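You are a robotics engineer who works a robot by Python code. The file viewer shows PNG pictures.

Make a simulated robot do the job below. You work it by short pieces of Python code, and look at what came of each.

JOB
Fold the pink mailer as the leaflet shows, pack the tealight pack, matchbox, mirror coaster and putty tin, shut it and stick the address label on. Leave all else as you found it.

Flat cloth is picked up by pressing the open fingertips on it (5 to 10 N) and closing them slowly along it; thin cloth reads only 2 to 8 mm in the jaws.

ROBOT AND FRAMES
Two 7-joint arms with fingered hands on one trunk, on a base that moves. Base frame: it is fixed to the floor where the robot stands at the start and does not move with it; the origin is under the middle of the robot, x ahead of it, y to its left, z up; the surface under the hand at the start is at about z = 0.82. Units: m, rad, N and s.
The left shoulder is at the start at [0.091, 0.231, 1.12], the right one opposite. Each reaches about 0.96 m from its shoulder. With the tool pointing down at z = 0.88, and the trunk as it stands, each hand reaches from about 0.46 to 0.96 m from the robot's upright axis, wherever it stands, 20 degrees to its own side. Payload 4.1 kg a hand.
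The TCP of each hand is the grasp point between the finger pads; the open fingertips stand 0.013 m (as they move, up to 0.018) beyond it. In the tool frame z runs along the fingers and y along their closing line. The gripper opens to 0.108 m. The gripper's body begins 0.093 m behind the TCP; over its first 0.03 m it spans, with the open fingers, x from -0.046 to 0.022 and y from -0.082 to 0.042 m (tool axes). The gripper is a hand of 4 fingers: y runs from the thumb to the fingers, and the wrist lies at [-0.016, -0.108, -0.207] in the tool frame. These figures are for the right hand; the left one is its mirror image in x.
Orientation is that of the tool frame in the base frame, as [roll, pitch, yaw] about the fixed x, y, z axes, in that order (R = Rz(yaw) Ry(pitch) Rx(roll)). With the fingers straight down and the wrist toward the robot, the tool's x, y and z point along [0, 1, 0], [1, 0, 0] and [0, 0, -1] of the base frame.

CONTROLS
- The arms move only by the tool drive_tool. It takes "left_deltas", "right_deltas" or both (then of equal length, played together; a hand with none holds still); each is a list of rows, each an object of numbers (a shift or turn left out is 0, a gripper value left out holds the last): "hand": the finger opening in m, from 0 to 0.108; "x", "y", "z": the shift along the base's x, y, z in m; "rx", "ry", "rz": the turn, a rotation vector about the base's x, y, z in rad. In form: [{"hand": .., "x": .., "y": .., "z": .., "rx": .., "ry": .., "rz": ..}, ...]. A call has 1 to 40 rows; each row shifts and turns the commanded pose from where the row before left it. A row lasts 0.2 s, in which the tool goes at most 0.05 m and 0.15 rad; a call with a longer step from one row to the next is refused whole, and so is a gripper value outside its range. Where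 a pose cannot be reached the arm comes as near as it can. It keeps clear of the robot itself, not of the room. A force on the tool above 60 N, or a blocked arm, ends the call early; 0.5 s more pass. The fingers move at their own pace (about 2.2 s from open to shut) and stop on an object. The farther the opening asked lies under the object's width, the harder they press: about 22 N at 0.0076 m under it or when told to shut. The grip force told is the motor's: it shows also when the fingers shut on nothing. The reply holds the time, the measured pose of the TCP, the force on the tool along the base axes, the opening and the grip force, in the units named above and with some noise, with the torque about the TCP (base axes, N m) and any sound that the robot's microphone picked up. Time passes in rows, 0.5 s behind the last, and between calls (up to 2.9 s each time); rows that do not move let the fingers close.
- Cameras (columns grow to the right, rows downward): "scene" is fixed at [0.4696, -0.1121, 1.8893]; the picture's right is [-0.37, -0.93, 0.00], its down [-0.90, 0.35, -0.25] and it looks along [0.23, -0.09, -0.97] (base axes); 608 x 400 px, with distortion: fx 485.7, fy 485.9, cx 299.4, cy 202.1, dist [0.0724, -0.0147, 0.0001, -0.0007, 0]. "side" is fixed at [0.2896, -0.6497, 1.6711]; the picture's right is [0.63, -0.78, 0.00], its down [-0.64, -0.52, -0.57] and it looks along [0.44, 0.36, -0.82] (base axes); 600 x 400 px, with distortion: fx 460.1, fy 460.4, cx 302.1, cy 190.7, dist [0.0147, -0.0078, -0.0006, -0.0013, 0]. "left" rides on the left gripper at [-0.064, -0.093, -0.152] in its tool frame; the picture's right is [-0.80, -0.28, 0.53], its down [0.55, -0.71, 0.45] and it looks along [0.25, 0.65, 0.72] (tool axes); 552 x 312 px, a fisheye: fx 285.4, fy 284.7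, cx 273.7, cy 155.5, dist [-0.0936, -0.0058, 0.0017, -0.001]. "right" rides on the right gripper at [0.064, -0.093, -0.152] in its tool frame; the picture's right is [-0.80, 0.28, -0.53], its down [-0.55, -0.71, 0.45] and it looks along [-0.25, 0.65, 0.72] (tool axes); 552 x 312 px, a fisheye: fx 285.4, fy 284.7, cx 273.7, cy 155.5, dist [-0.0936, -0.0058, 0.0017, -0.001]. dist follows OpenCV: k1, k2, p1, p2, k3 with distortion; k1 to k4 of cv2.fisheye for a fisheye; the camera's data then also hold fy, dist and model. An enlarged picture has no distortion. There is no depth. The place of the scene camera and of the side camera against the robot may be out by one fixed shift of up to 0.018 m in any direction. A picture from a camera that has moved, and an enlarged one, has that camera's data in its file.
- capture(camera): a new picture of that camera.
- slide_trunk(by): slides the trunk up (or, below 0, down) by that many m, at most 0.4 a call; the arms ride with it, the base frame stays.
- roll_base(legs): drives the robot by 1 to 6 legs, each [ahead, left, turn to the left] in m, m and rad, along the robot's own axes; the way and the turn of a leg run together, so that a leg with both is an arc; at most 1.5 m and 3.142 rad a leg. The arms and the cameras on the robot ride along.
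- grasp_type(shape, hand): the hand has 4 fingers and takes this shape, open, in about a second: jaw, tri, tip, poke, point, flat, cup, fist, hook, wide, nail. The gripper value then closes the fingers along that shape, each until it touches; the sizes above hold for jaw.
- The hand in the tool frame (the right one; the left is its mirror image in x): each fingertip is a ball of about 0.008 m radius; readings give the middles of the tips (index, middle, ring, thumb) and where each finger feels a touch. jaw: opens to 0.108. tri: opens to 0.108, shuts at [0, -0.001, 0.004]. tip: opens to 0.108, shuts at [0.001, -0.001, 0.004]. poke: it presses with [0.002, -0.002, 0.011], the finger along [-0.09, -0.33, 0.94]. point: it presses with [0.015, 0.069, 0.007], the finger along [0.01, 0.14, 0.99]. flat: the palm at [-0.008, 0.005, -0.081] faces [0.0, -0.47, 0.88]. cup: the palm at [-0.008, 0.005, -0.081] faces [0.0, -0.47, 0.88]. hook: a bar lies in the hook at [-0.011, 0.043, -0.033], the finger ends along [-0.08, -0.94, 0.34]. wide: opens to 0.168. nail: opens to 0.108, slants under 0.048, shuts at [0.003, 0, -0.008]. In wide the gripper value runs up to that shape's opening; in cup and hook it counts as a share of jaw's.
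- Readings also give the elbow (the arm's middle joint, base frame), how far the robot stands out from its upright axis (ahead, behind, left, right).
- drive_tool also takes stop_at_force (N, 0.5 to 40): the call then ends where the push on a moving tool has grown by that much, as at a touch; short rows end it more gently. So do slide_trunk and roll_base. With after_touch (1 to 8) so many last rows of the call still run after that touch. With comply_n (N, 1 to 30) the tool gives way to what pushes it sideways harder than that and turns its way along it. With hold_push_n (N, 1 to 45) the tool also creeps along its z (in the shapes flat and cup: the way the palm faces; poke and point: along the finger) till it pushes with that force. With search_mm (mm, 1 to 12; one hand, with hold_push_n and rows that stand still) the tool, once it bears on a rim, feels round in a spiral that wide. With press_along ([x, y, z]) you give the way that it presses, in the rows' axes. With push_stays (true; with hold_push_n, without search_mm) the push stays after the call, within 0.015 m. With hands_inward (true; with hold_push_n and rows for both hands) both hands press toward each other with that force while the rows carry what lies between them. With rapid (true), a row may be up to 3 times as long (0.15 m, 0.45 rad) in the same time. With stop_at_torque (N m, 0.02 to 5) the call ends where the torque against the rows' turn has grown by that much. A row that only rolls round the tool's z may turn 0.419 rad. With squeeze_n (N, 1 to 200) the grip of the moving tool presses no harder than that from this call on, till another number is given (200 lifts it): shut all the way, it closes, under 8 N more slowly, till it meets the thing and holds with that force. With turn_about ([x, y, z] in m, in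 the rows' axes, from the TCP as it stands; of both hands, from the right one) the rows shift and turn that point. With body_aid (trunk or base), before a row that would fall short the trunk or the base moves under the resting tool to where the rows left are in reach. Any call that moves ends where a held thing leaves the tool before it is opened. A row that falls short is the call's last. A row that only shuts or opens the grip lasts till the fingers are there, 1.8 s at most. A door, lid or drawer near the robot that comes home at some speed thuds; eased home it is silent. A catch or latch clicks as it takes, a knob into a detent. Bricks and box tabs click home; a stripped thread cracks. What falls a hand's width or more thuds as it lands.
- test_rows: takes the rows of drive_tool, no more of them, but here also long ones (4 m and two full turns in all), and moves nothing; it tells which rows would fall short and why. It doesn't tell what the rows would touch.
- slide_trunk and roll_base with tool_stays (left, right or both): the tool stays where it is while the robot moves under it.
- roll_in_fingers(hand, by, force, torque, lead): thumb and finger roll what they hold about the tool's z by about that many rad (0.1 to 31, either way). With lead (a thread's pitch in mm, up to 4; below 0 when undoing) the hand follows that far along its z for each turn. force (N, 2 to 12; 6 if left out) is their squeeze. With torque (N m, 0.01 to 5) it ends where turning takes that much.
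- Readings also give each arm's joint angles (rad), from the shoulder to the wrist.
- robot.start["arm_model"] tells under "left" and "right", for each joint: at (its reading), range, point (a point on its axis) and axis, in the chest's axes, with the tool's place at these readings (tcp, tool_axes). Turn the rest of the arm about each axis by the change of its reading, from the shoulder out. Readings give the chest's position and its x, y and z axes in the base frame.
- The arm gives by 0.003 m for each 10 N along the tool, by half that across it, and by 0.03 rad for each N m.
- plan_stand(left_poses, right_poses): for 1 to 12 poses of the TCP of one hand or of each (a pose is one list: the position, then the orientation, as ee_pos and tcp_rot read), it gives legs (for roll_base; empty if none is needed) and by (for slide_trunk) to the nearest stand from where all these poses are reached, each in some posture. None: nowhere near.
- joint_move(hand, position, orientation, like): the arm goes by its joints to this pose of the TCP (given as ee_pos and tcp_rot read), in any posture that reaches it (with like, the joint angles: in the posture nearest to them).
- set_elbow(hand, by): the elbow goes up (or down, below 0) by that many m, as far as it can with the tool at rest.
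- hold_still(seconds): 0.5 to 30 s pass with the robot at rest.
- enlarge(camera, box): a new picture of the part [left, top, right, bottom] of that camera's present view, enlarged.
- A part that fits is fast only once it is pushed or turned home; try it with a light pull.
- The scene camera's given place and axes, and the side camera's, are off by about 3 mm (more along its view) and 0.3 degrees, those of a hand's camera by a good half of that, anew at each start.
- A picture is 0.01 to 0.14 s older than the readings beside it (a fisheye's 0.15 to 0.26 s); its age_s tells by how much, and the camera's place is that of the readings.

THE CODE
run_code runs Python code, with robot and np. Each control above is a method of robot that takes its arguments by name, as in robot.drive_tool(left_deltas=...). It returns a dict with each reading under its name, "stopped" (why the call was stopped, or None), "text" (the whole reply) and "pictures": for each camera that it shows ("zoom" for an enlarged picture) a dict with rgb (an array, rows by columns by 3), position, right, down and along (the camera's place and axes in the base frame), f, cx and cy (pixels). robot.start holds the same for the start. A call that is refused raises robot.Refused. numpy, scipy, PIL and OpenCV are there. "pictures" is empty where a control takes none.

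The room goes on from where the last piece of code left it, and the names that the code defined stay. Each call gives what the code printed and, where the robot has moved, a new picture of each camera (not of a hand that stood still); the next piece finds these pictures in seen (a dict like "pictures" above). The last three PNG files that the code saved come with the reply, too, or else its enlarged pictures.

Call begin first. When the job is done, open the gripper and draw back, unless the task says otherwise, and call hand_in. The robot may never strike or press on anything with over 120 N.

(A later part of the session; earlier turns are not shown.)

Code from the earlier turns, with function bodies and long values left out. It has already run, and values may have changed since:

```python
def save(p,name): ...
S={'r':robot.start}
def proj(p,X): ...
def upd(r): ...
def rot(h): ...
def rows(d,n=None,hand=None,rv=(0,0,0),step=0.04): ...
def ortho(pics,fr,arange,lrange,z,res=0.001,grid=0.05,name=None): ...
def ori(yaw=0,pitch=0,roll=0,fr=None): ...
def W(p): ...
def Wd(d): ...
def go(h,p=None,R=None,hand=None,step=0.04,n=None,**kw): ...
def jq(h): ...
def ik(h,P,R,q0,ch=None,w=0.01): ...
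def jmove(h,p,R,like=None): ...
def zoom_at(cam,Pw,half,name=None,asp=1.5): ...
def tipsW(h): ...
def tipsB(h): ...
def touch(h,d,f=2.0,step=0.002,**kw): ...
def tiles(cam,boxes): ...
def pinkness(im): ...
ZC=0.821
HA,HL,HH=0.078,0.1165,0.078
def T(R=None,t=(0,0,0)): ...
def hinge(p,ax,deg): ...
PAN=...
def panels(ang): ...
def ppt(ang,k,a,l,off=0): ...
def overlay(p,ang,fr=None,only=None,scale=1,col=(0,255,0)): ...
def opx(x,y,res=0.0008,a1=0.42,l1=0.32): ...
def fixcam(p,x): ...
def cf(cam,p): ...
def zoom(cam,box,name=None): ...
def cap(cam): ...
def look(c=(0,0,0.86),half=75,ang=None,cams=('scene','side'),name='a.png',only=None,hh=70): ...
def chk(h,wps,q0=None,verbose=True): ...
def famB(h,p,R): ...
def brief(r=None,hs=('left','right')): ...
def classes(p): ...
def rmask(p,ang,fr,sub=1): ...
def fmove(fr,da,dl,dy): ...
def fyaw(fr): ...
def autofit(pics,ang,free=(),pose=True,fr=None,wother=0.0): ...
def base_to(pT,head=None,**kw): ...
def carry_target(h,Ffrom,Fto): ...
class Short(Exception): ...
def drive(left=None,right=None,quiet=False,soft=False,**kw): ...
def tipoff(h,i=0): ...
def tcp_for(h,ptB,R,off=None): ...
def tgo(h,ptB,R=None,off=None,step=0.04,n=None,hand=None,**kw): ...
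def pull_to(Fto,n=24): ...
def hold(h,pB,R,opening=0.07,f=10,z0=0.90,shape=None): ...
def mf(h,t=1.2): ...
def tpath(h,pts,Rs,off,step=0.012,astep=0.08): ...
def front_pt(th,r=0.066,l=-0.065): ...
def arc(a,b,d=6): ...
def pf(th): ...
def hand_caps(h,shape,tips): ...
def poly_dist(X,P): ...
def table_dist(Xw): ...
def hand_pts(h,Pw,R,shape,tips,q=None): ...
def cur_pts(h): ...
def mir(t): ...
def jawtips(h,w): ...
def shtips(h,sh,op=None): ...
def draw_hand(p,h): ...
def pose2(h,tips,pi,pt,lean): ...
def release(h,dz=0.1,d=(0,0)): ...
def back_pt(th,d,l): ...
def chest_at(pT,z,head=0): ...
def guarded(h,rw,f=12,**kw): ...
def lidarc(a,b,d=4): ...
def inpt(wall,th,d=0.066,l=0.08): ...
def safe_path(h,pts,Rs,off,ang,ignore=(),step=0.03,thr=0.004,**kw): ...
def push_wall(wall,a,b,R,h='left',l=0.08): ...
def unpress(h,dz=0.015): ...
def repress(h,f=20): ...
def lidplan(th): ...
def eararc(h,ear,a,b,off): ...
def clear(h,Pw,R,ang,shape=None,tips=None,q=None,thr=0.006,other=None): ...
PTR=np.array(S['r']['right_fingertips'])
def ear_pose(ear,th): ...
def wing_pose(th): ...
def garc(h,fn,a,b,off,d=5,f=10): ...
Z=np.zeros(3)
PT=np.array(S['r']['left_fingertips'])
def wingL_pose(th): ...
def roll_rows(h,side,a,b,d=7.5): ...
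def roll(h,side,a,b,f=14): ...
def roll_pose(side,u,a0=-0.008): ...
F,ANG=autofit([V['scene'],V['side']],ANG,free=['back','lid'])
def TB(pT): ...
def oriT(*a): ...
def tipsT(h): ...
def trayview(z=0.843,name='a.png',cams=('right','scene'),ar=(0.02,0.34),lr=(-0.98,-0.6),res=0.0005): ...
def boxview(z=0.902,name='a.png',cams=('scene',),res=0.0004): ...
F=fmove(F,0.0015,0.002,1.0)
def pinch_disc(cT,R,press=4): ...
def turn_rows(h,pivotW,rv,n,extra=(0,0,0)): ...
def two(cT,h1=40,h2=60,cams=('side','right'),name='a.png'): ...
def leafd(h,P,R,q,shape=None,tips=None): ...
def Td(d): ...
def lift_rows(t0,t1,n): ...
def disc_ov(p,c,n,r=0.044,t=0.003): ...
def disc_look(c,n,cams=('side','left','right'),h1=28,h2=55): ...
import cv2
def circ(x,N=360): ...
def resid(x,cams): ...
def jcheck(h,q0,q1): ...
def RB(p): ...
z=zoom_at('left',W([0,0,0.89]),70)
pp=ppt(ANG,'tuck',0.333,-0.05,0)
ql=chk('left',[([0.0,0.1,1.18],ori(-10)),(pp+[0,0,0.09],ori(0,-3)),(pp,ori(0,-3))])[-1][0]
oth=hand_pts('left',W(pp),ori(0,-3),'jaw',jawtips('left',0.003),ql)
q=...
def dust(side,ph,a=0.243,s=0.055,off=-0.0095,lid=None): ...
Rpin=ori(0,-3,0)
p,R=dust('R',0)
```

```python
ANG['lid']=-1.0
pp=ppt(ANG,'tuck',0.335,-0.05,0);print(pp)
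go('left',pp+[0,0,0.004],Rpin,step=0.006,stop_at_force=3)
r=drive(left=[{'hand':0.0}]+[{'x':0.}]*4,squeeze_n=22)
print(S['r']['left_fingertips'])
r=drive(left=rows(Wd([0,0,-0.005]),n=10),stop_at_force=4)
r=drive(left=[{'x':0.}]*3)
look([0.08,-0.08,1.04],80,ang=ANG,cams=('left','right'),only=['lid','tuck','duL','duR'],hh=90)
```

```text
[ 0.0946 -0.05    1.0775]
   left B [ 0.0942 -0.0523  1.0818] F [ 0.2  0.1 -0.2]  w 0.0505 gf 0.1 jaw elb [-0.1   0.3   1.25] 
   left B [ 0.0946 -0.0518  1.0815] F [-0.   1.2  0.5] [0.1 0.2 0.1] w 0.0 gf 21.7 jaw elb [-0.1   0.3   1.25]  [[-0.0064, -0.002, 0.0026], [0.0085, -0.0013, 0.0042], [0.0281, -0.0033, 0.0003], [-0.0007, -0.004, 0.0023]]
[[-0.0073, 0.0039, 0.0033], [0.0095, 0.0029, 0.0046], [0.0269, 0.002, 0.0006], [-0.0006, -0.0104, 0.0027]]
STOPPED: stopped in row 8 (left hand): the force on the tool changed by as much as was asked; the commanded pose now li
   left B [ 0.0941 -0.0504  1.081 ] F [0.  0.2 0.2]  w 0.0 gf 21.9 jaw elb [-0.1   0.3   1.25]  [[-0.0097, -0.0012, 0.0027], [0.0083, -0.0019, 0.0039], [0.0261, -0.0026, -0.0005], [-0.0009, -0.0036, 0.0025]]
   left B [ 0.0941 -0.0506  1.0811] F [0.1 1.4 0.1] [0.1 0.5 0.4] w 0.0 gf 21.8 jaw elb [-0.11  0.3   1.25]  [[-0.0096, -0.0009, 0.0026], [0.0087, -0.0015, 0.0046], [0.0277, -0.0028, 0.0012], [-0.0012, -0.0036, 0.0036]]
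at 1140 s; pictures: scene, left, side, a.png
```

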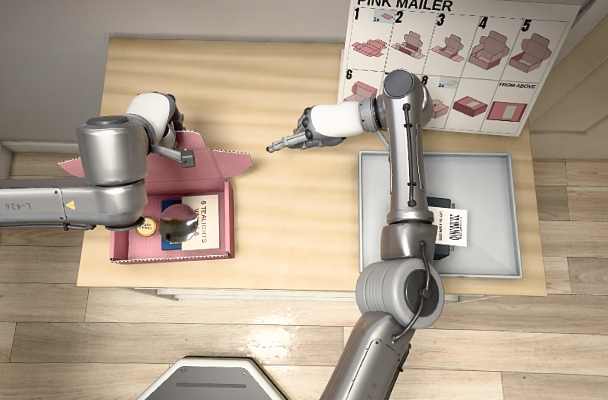

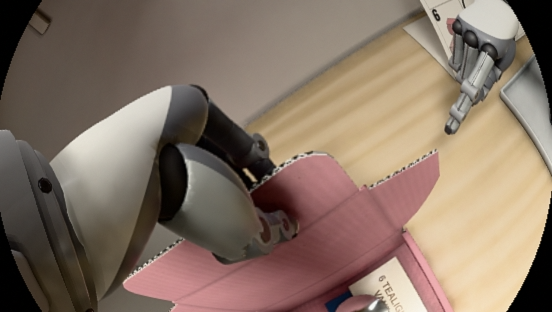

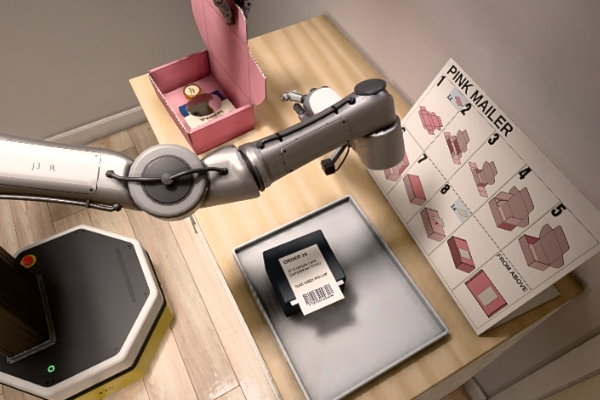

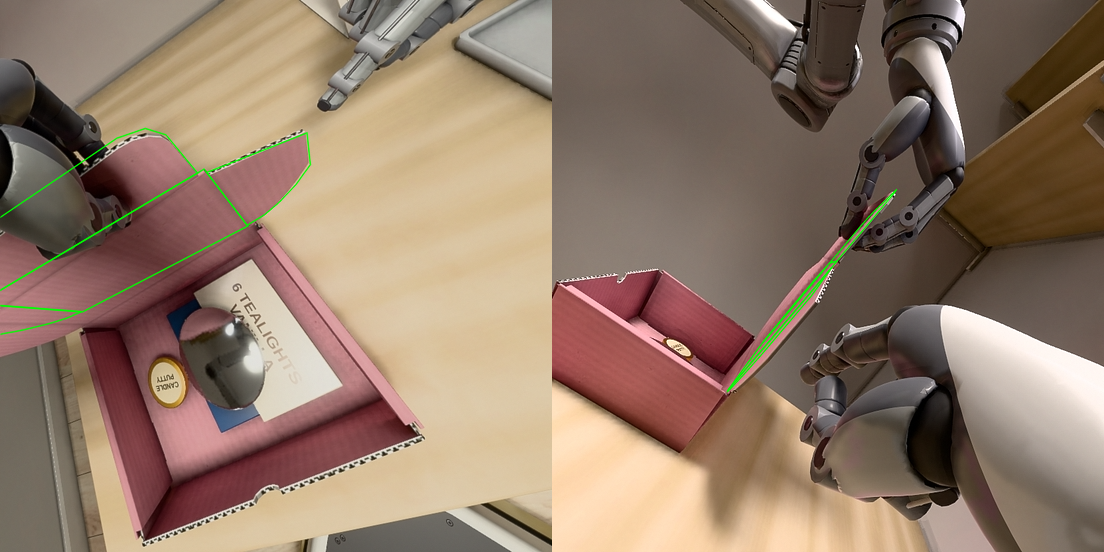

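```python
boxview(0.902,'a.png',cams=('left','scene'))
```

```text
at 1140 s; pictures: a.png
```

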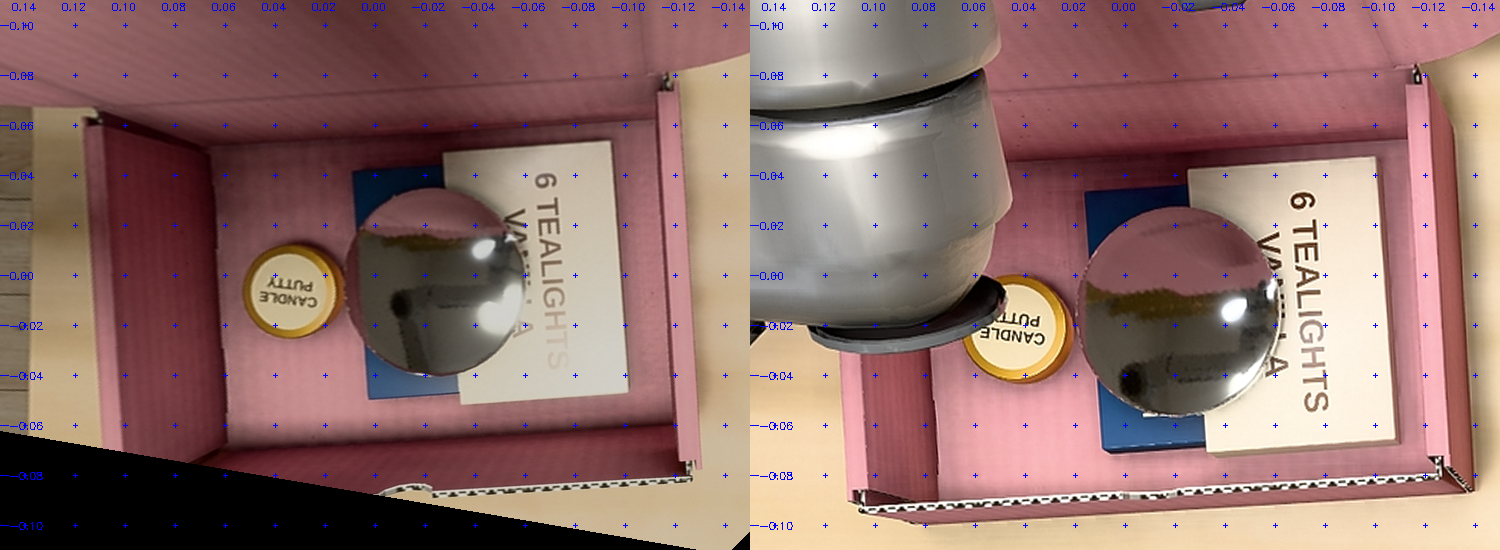

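```python
F=fmove(F,-0.007,-0.007,3.4)
print(tipsB('left'),ppt(ANG,'tuck',0.335,-0.05,0))
r=drive(left=rows(Wd([0,0,-0.0015]),n=3)+[{'x':0.}]*3)
p,R=dust('R',0)
safe_path('right',[p+[0.02,-0.03,0],p+[0.016,0,0]],[R,R],PTR[0],ANG,step=0.015,thr=0.002,quiet=True)
look([0.08,-0.12,1.0],80,ang=ANG,cams=('left','right'),only=['lid','tuck','duL','duR','ridR'],hh=70)
```

```text
[[ 0.1017 -0.0598  1.0773]
 [ 0.1018 -0.0413  1.0763]
 [ 0.102  -0.0228  1.0803]
 [ 0.088  -0.0502  1.0783]] [ 0.0946 -0.05    1.0775]
   left B [ 0.0974 -0.0508  1.0807] F [-0.5  0.3  4.2] [0.1 0.8 4.1] w 0.0 gf 21.8 jaw elb [-0.08  0.31  1.25]  [[-0.0094, -0.0011, 0.003], [0.0087, -0.0024, 0.0041], [0.027, -0.0037, 0.0004], [-0.0014, -0.0038, 0.003]]
at 1143 s; pictures: scene, right, side, a.png
```

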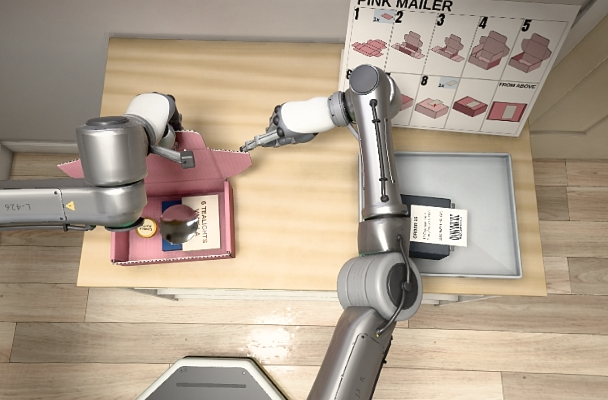

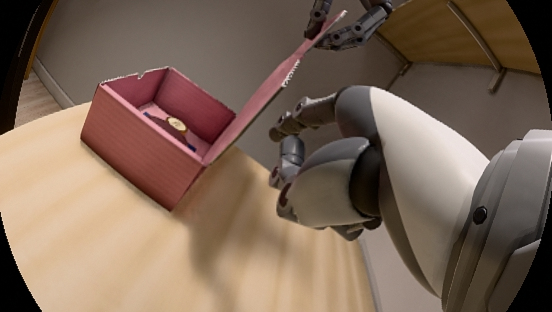

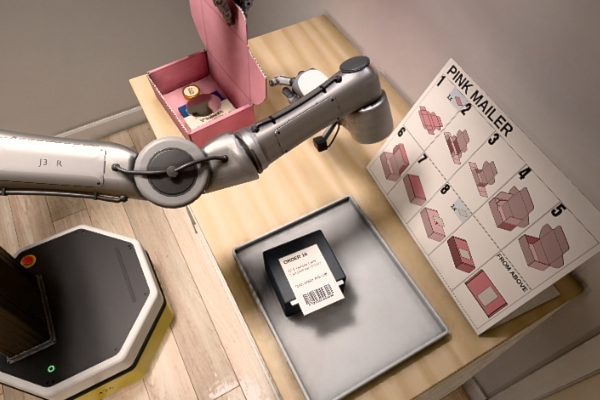

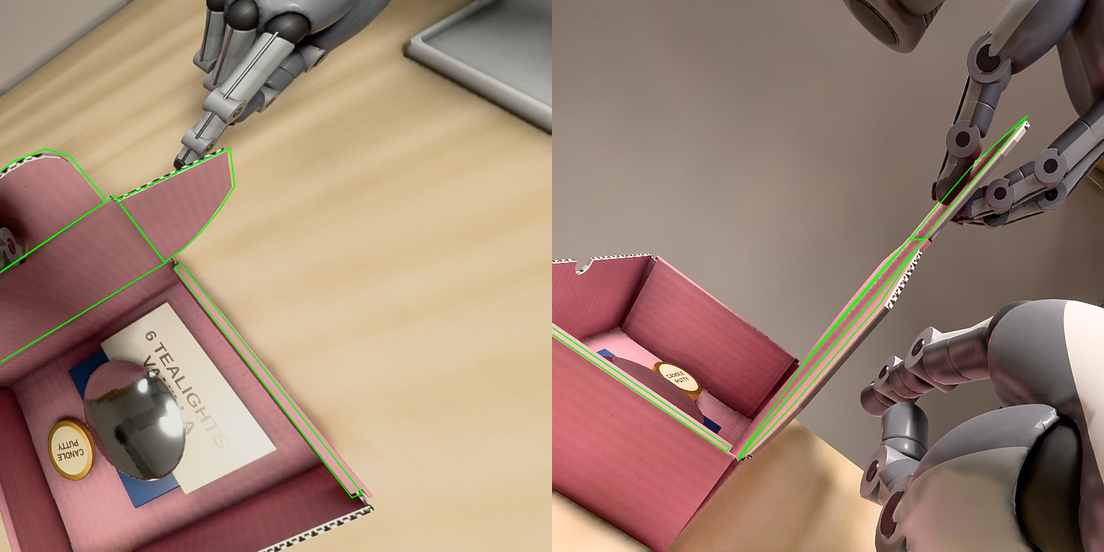

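```python
F=fmove(F,0,-0.001,0.7)
fn=lambda t:dust('R',t)
garc('right',fn,-10,50,PTR[0],d=5,f=10)
brief()
look([0.06,-0.12,0.98],80,ang={**ANG,'duR':50},cams=('left','right'),only=['lid','tuck','duL','duR','ridR'],hh=70)
```

```text
50 [ 0.96 -1.6  -0.22] [ 0.0492 -0.151   0.988 ] [ 0.0522 -0.1506  0.9882]
   left B [ 0.0966 -0.0514  1.0805] F [-0.5  0.9  3.9] [0.  0.2 3.8] w 0.0 gf 21.9 jaw elb [-0.07  0.31  1.25]  [[-0.0084, -0.0015, 0.0028], [0.0095, -0.0019, 0.0037], [0.0272, -0.0028, 0.0001], [-0.0013, -0.004, 0.0029]]
   right B [ 0.058  -0.2106  0.9538] F [ 1.2 -2.  -0.8] [ 1.  -1.6 -0.2] w 0.1035 gf 0.0 point elb [-0.29 -0.47  1.07]  [[0.02, 0.0729, 0.0059], -, -, -]
at 1147 s; pictures: scene, right, side, a.png
```

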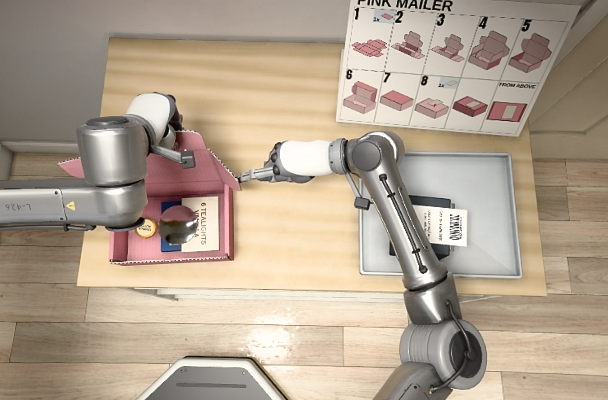

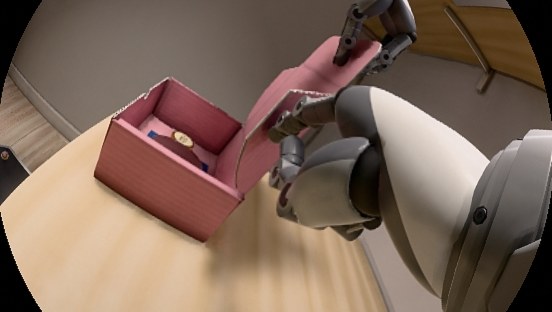

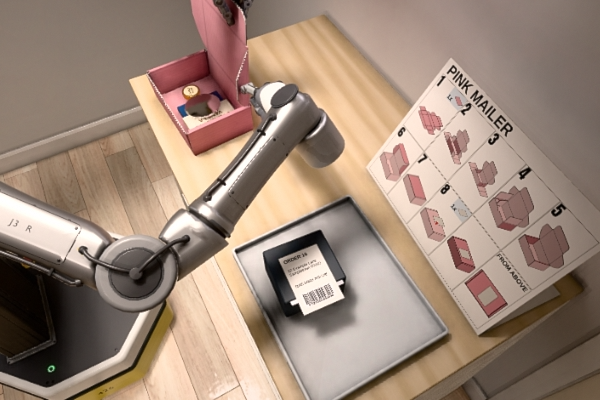

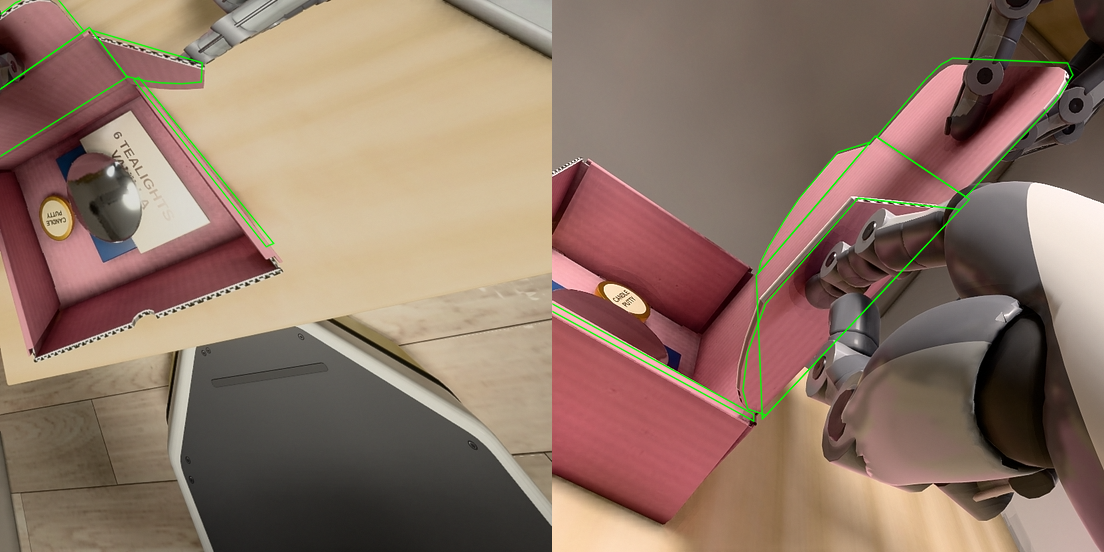

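```python
F=fmove(F,-0.003,0.0,-0.5)
garc('right',fn,50,90,PTR[0],d=5,f=10)
garc('right',fn,90,120,PTR[0],d=5,f=10)
look([0.06,-0.10,0.98],80,ang={**ANG,'duR':120},cams=('left','right'),only=['lid','tuck','duL','duR','ridR'],hh=70,name='b.png')
pl=[fn(t) for t in arc(120,70,10)]
drive(right=tpath('right',[p for p,_ in pl],[R for _,R in pl],PTR[0],step=0.012),quiet=True)
look([0.06,-0.10,0.98],80,ang={**ANG,'duR':90},cams=('left','right'),only=['lid','tuck','duL','duR','ridR'],hh=70)
```

```text
90 [-0.61 -1.29  0.44] [ 0.0335 -0.1179  0.9876] [ 0.0333 -0.1175  0.9895]
120 [-0.44 -1.5  -0.74] [ 0.0374 -0.0905  0.9931] [ 0.0359 -0.0887  0.9893]
at 1154 s; pictures: scene, right, side, b.png, a.png
```

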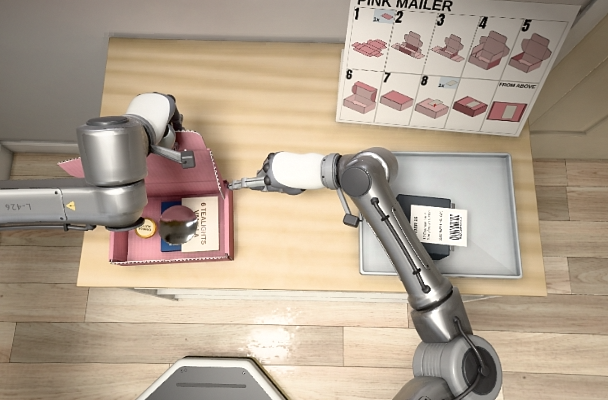

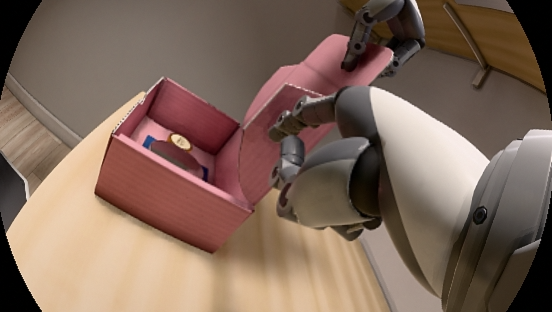

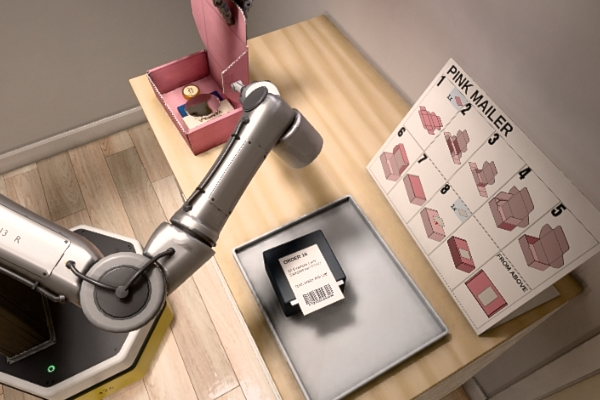

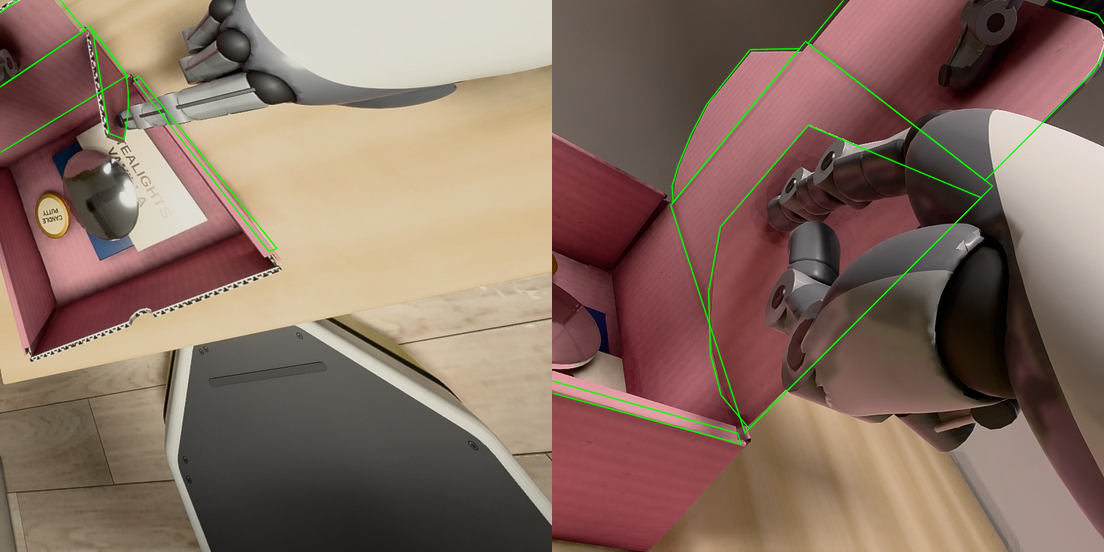

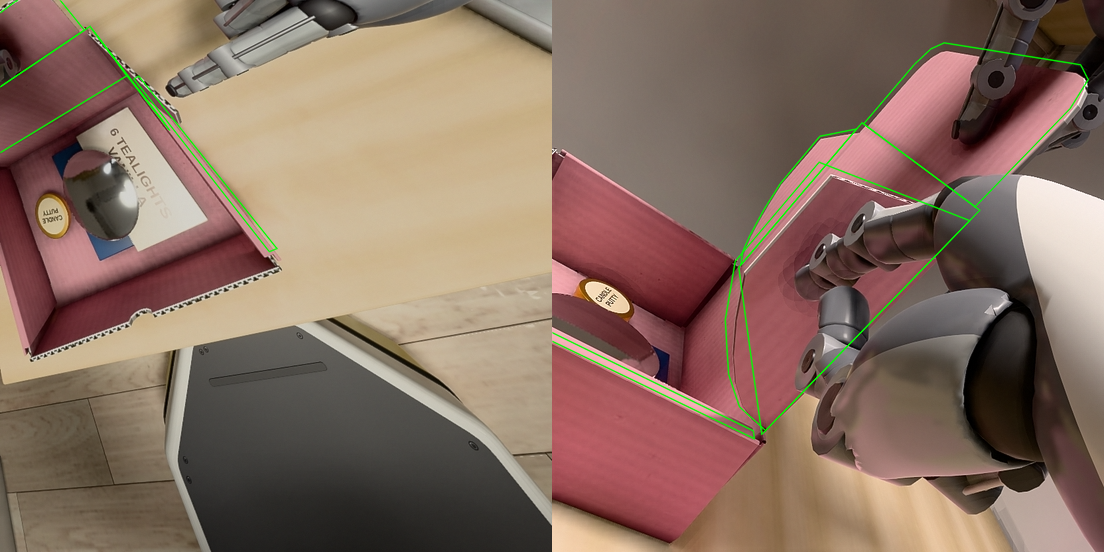

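```python
garc('right',fn,70,132,PTR[0],d=6,f=10)
pl=[fn(t) for t in arc(132,72,10)]
drive(right=tpath('right',[p for p,_ in pl],[R for _,R in pl],PTR[0],step=0.012),quiet=True)
upd(robot.hold_still(seconds=3))
def flapview(side,cams,name='a.png',z=None):
    sg=1 if side=='L' else -1
    ims=[]
    for c in cams:
        p=zoom_at(c,W([0.05,sg*0.108,1.03]),50 if c in('left','right') else 30)
        im=p['rgb'].copy()
        for ph,col in((80,(255,255,0)),(90,(0,255,0)),(100,(0,200,255))):
            A_={**ANG,'du'+side:ph}
            pts=[proj(p,W(ppt(A_,'du'+side,a,sg*l,0))) for a,l in((0.3,0.108),(0.276,0.177),(0.222,0.177))]
            pts=np.array(pts).reshape(-1,np.array(pts).shape[-1])[:,:2]
            cv2.polylines(im,[np.round(pts).astype(np.int32)],False,col,1)
        ims.append(im)
    H_=min(i.shape[0] for i in ims);save(np.hstack([i[:H_] for i in ims]),name)
flapview('R',('left','right','scene'))
```

```text
132 [-0.87 -1.93 -0.44] [ 0.0397 -0.0767  0.9872] [ 0.041  -0.0783  0.989 ]
at 1163 s; pictures: scene, right, side, a.png
```

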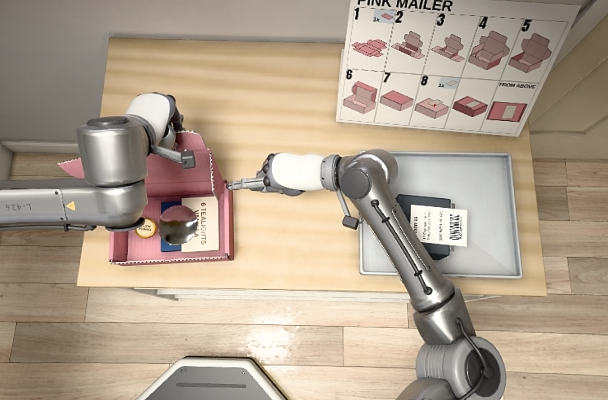

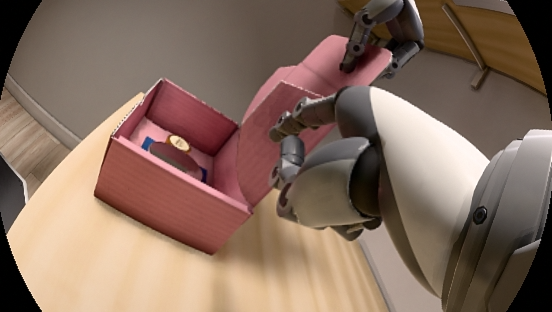

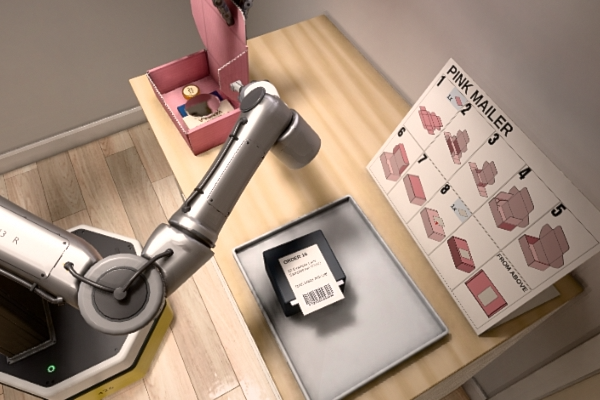

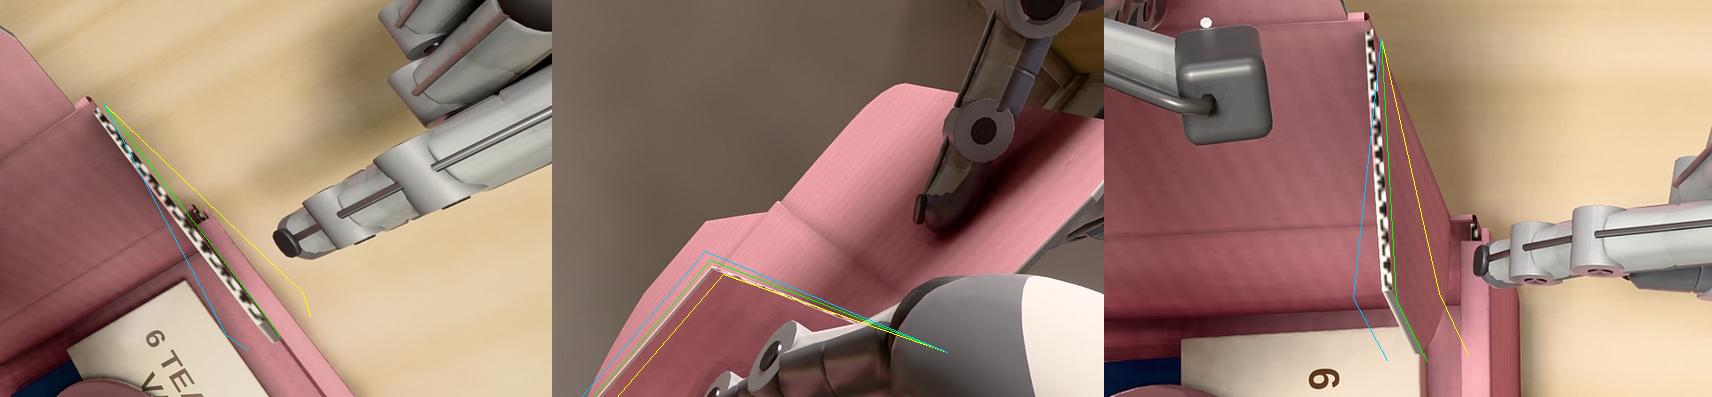

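```python
garc('right',fn,72,139,PTR[0],d=6,f=10)
pl=[fn(t) for t in arc(139,72,10)]
drive(right=tpath('right',[p for p,_ in pl],[R for _,R in pl],PTR[0],step=0.012),quiet=True)
ANG['duR']=95
safe_path('right',[[0.02,-0.20,0.99],[-0.04,-0.30,1.05]],[ori(75,25),ori(45,0)],PTR[0],ANG,step=0.04,quiet=True)
upd(robot.hold_still(seconds=3))
flapview('R',('left','scene'))
```

```text
139 [-1.42 -1.45 -0.98] [ 0.0426 -0.0732  0.9875] [ 0.045  -0.0727  0.9887]
at 1173 s; pictures: scene, right, side, a.png
```

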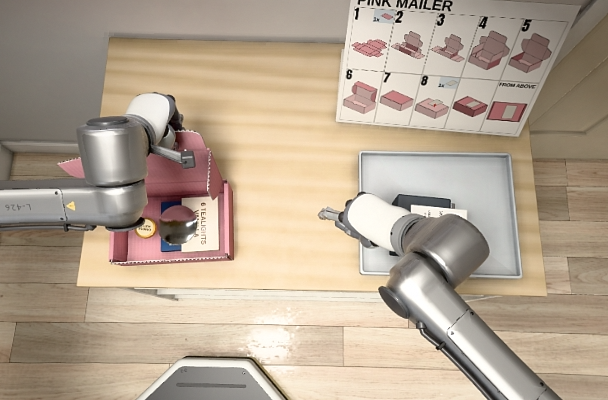

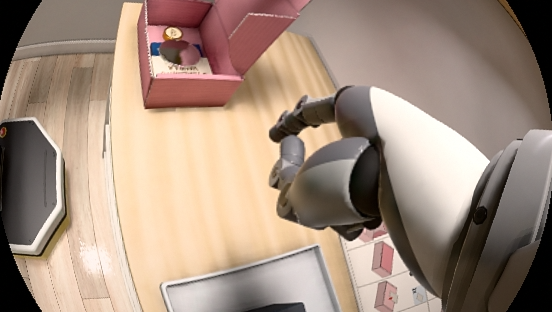

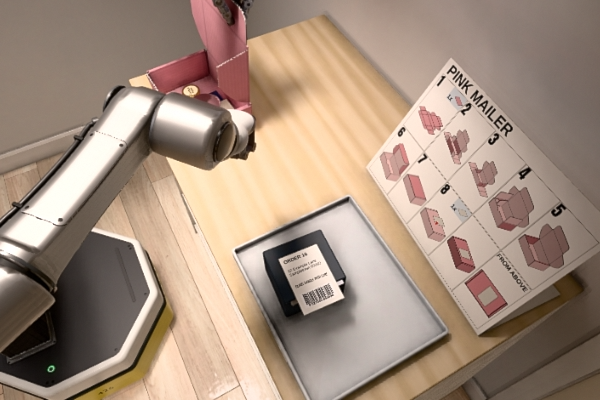

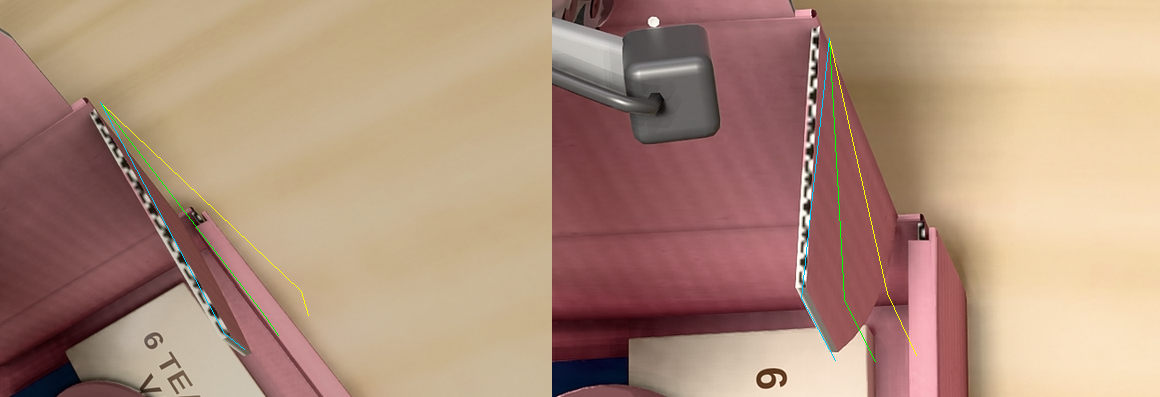

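```python
ANG['duR']=98
drive(left=rows(Wd([0,0,0.0015]),n=1),quiet=True,soft=True)
drive(left=[{'hand':0.05}]+[{'x':0.}]*2,quiet=True,soft=True)
drive(left=rows(Wd([0.003,0,0.08]),n=4),quiet=True)
safe_path('left',[[0.02,0.15,1.17],[-0.02,0.30,1.08]],[ori(-20),ori(-50,10)],Z,ANG,step=0.04,thr=0.008,quiet=True)
upd(robot.grasp_type(shape='point',hand='left'))
upd(robot.grasp_type(shape='jaw',hand='right'));drive(right=[{'hand':0.05}],quiet=True)
Rpin=ori(0,-4,0)
safe_path('right',[[-0.03,-0.22,1.17],[0.099,0.05,1.158]],[ori(15),Rpin],Z,ANG,step=0.04,thr=0.01)
p,R=dust('L',0)
safe_path('left',[[0.06,0.27,1.0],[0.115,0.225,0.985]],[ori(-80,20),R],PT[0],ANG,step=0.04,thr=0.01)
print(jq('left'),jq('right'))
look([0.08,0.08,1.04],80,ang=ANG,cams=('left','right'),only=['lid','tuck','duL','duR','ridL'],hh=90)
```

```text
right B [0.1001 0.0475 1.1589] F [-0.4 -0.7  0.4]  w 0.0499 gf 0.0 jaw elb [-0.12 -0.27  1.27] 
   left B [0.135  0.2795 0.9502] F [ 0.4 -0.7 -0.3]  w 0.0 gf 0.1 point elb [-0.17  0.52  1.13] 
[ 0.908  0.962 -0.667  1.114  2.354 -1.401 -1.414] [ 1.571  0.515 -1.058  1.721  1.089 -1.674  1.354]
at 1192 s; pictures: scene, right, left, side, a.png
```

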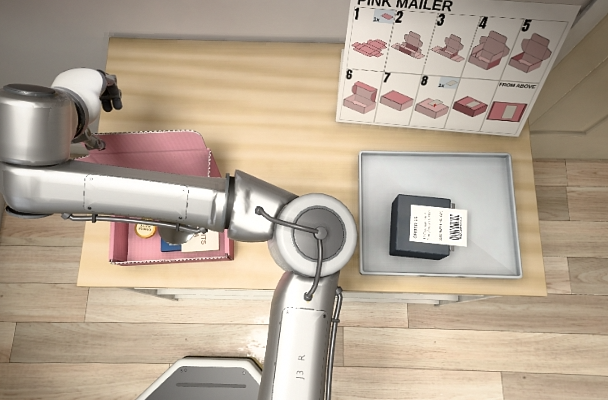

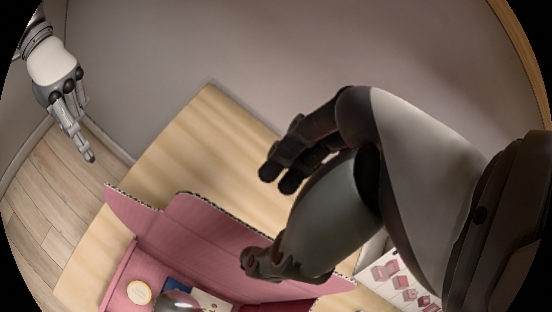

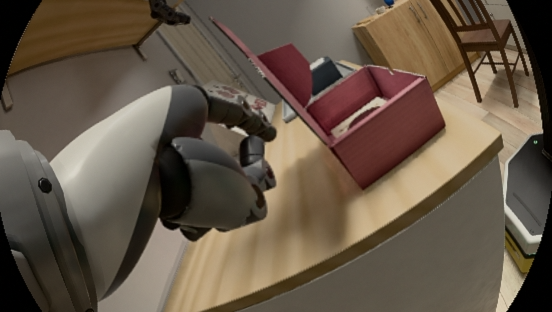

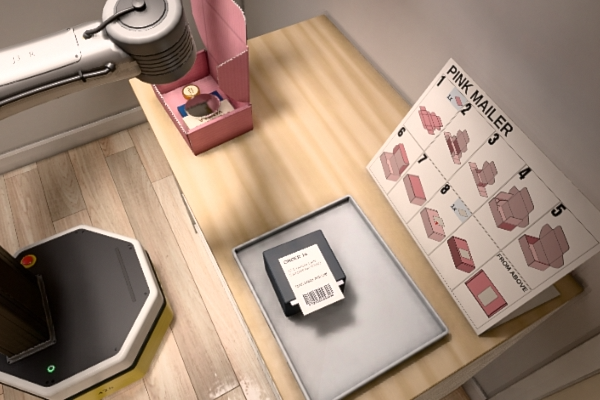

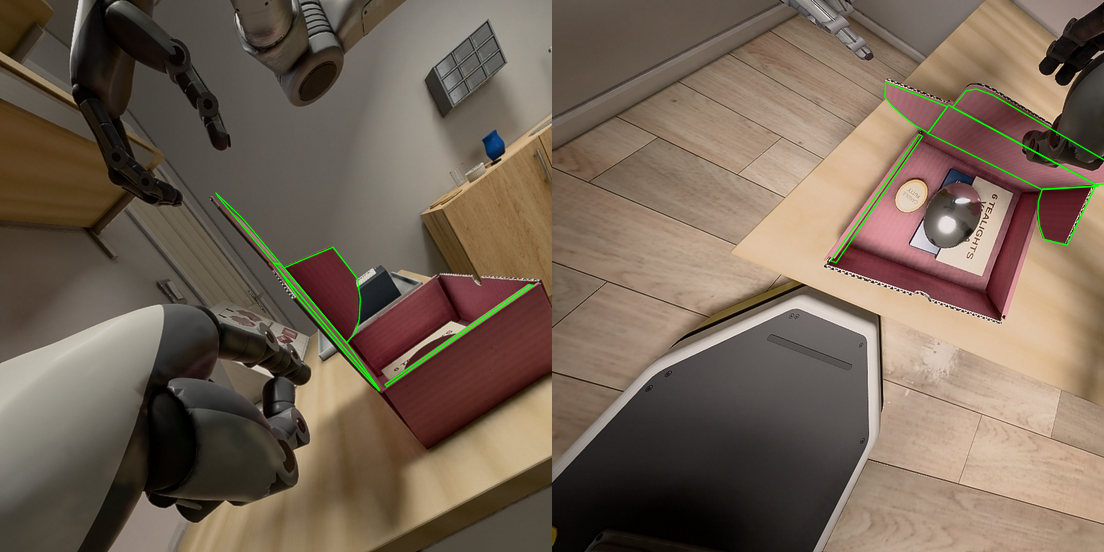

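```python
go('right',[0.099,0.05,1.0815],Rpin,step=0.006,stop_at_force=3,quiet=True)
r=drive(right=[{'hand':0.0}]+[{'x':0.}]*4,squeeze_n=22)
r=drive(right=rows(Wd([0,0,-0.0022]),n=4)+[{'x':0.}]*3)
print(tipsB('right'))
boxview(0.902,'a.png',cams=('right','left'))
```

```text
right B [0.0975 0.0512 1.0811] F [ 0.2 -0.3 -0.4] [-0.1 -0.2  0.1] w 0.0 gf 22.3 jaw elb [-0.12 -0.28  1.22]  [[0.008, -0.0025, 0.0044], [-0.0105, -0.0021, 0.0017], [-0.0278, -0.0021, 0.0011], [0.0013, -0.0044, 0.0033]]
   right B [0.0988 0.0513 1.0808] F [-0.1 -0.1  4.4] [ 0.4 -0.1  3.8] w 0.0 gf 22.1 jaw elb [-0.13 -0.28  1.22]  [[0.0095, -0.0031, 0.0045], [-0.0098, -0.0031, 0.0022], [-0.0282, -0.003, 0.0003], [0.0012, -0.0056, 0.0032]]
[[0.1007 0.0597 1.0774]
 [0.101  0.0417 1.0775]
 [0.1004 0.0233 1.0805]
 [0.0872 0.0524 1.078 ]]
at 1201 s; pictures: scene, right, side, a.png
```

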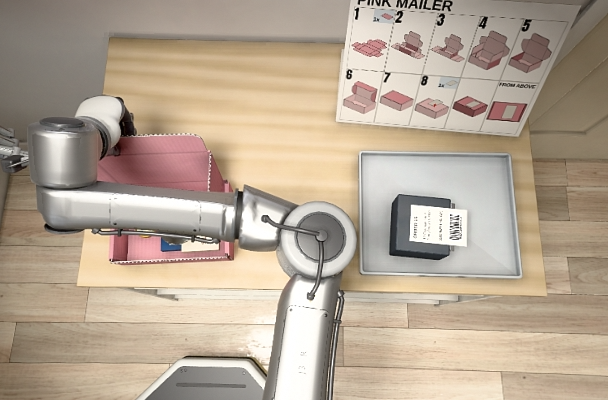

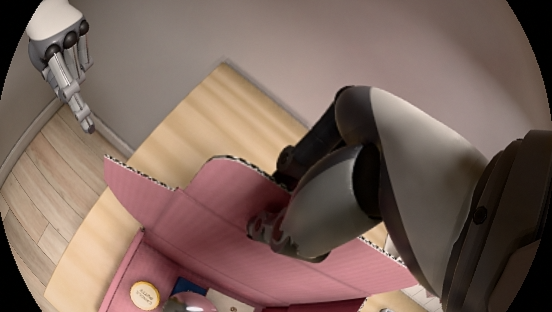

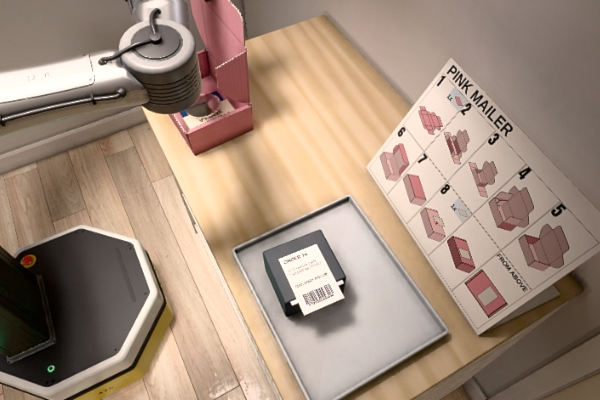

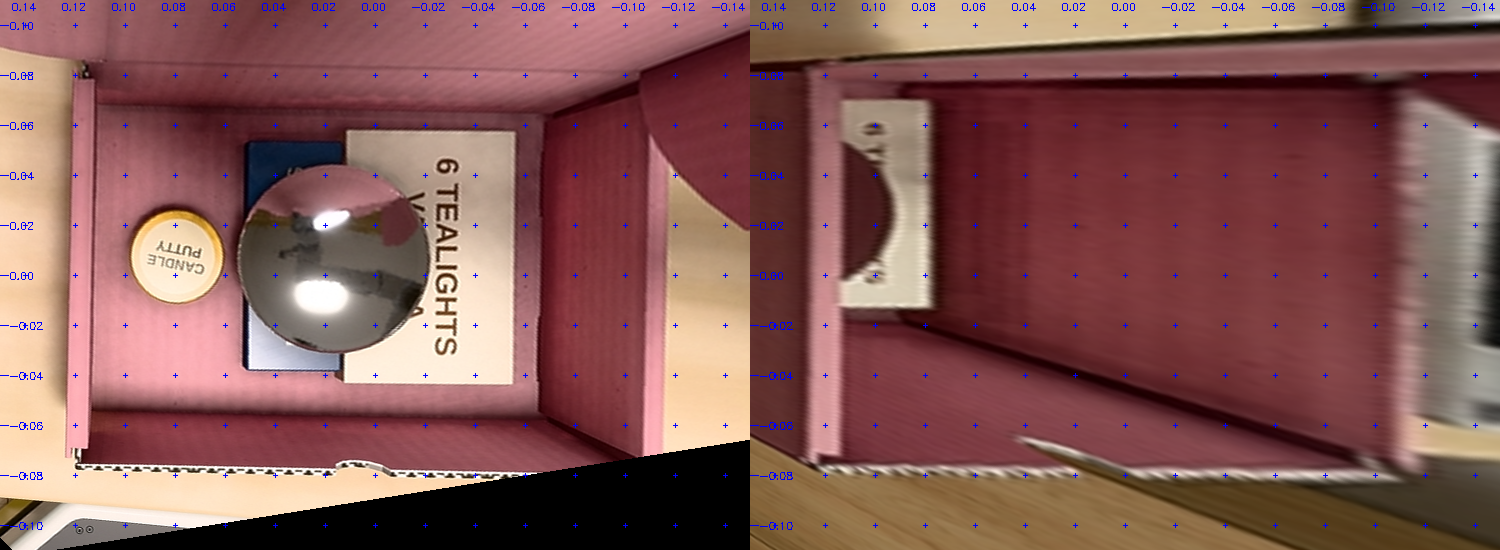

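```python
F=fmove(F,0.002,0.003,-1.2);ANG['lid']=0.0
print(tipsB('right')[[0,3]],ppt(ANG,'tuck',0.335,0.05,0))
p,R=dust('L',0)
safe_path('left',[p+[0.02,0.03,0],p+[0.016,0,0]],[R,R],PT[0],ANG,step=0.015,thr=0.002,quiet=True)
fn=lambda t:dust('L',t)
garc('left',fn,-10,50,PT[0],d=5,f=10)
garc('left',fn,50,90,PT[0],d=5,f=10)
brief()
look([0.06,0.10,0.98],80,ang={**ANG,'duL':90},cams=('left','right'),only=['lid','tuck','duL','duR','ridL'],hh=70)
```

```text
[[0.0975 0.0587 1.0774]
 [0.0842 0.0512 1.078 ]] [0.0915 0.05   1.0776]
50 [ 1.25  1.91 -0.35] [0.052  0.1515 0.9883] [0.0507 0.1506 0.9877]
90 [-0.13  2.51  0.42] [0.0309 0.1177 0.988 ] [0.0317 0.1175 0.9887]
   left B [0.0312 0.1776 0.9546] F [-0.4  3.2 -0.4] [-0.1  2.5  0.4] w 0.0 gf 0.0 point elb [-0.27  0.58  1.15]  [[-0.0201, 0.0721, 0.0064], -, -, -]
   right B [0.0962 0.0492 1.0796] F [-0.1 -2.8 -0.1] [-0.3 -2.6  0. ] w 0.0 gf 22.4 jaw elb [-0.12 -0.29  1.23]  [[0.0109, -0.0065, 0.0022], [-0.0106, -0.002, 0.0019], [-0.028, 0.0007, -0.0007], [0.001, -0.0074, 0.0041]]
at 1210 s; pictures: scene, left, side, a.png
```

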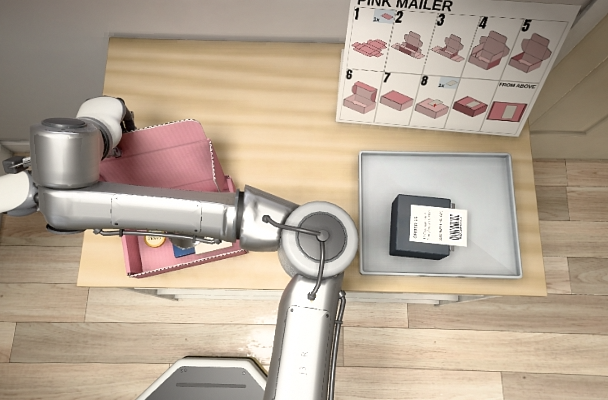

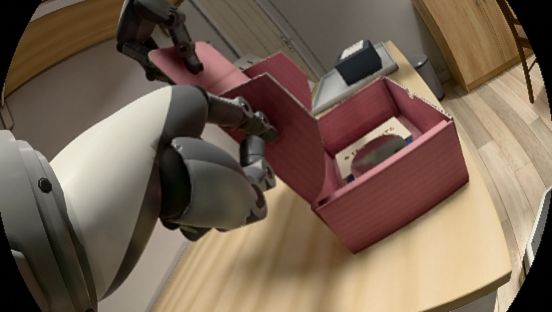

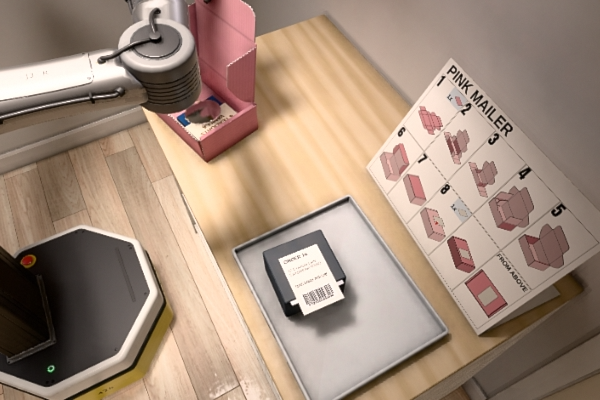

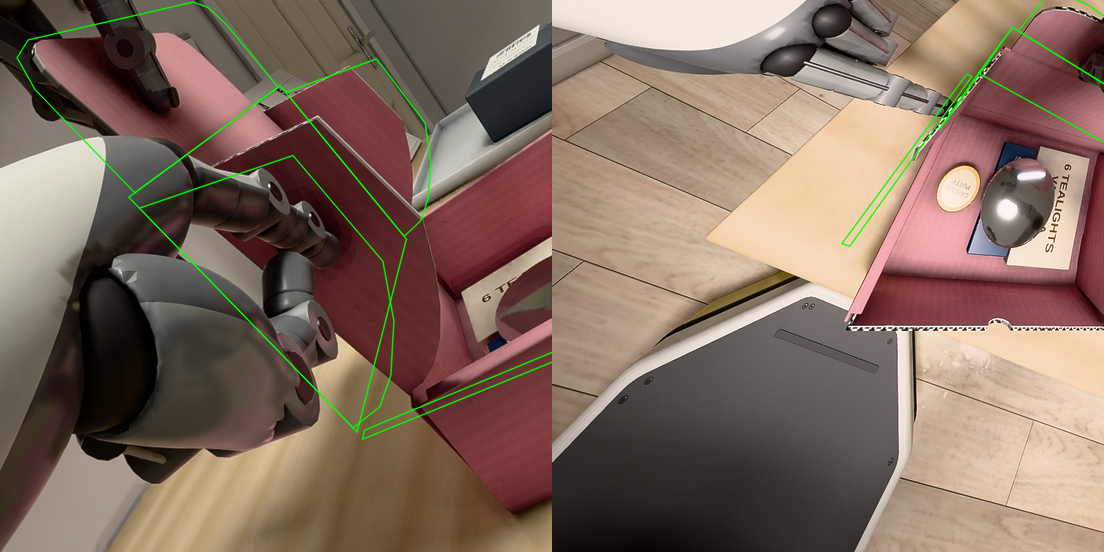

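```python
t=tipsB('left')[0]
tgo('left',t+[0.0,0.05,0],rot('left'),PT[0],step=0.01)
brief(hs=['right']);print(tipsB('right'))
def boxview2(z=0.902,name='a.png',cams=('scene',),res=0.0005):
    ims=[]
    for c in cams:
        ps=[zoom_at(c,W([0,0,0.87]),75)] if c in('scene','side') else [cap(c),zoom_at(c,W([0,0,0.87]),90)]
        ims.append(ortho(ps,F,(-0.15,0.13),(-0.18,0.18),z,res=res,grid=0.02))
    save(np.hstack(ims),name)
boxview2(0.902,'a.png',cams=('right','scene'))
```

```text
left B [0.0311 0.2257 0.954 ] F [ 0.3 -0.2  1.1]  w 0.0 gf 0.2 point elb [-0.29  0.6   1.15] 
   right B [0.0961 0.0498 1.0797] F [-0.3 -1.2  0. ]  w 0.0 gf 21.8 jaw elb [-0.12 -0.28  1.22]  [[0.0096, -0.0044, 0.0033], [-0.0102, -0.0023, 0.0019], [-0.0277, 0.0008, -0.0014], [0.0008, -0.006, 0.0037]]
[[0.0947 0.0581 1.076 ]
 [0.1004 0.0406 1.0762]
 [0.1028 0.0222 1.0798]
 [0.0837 0.0512 1.0779]]
at 1212 s; pictures: scene, left, side, a.png
```

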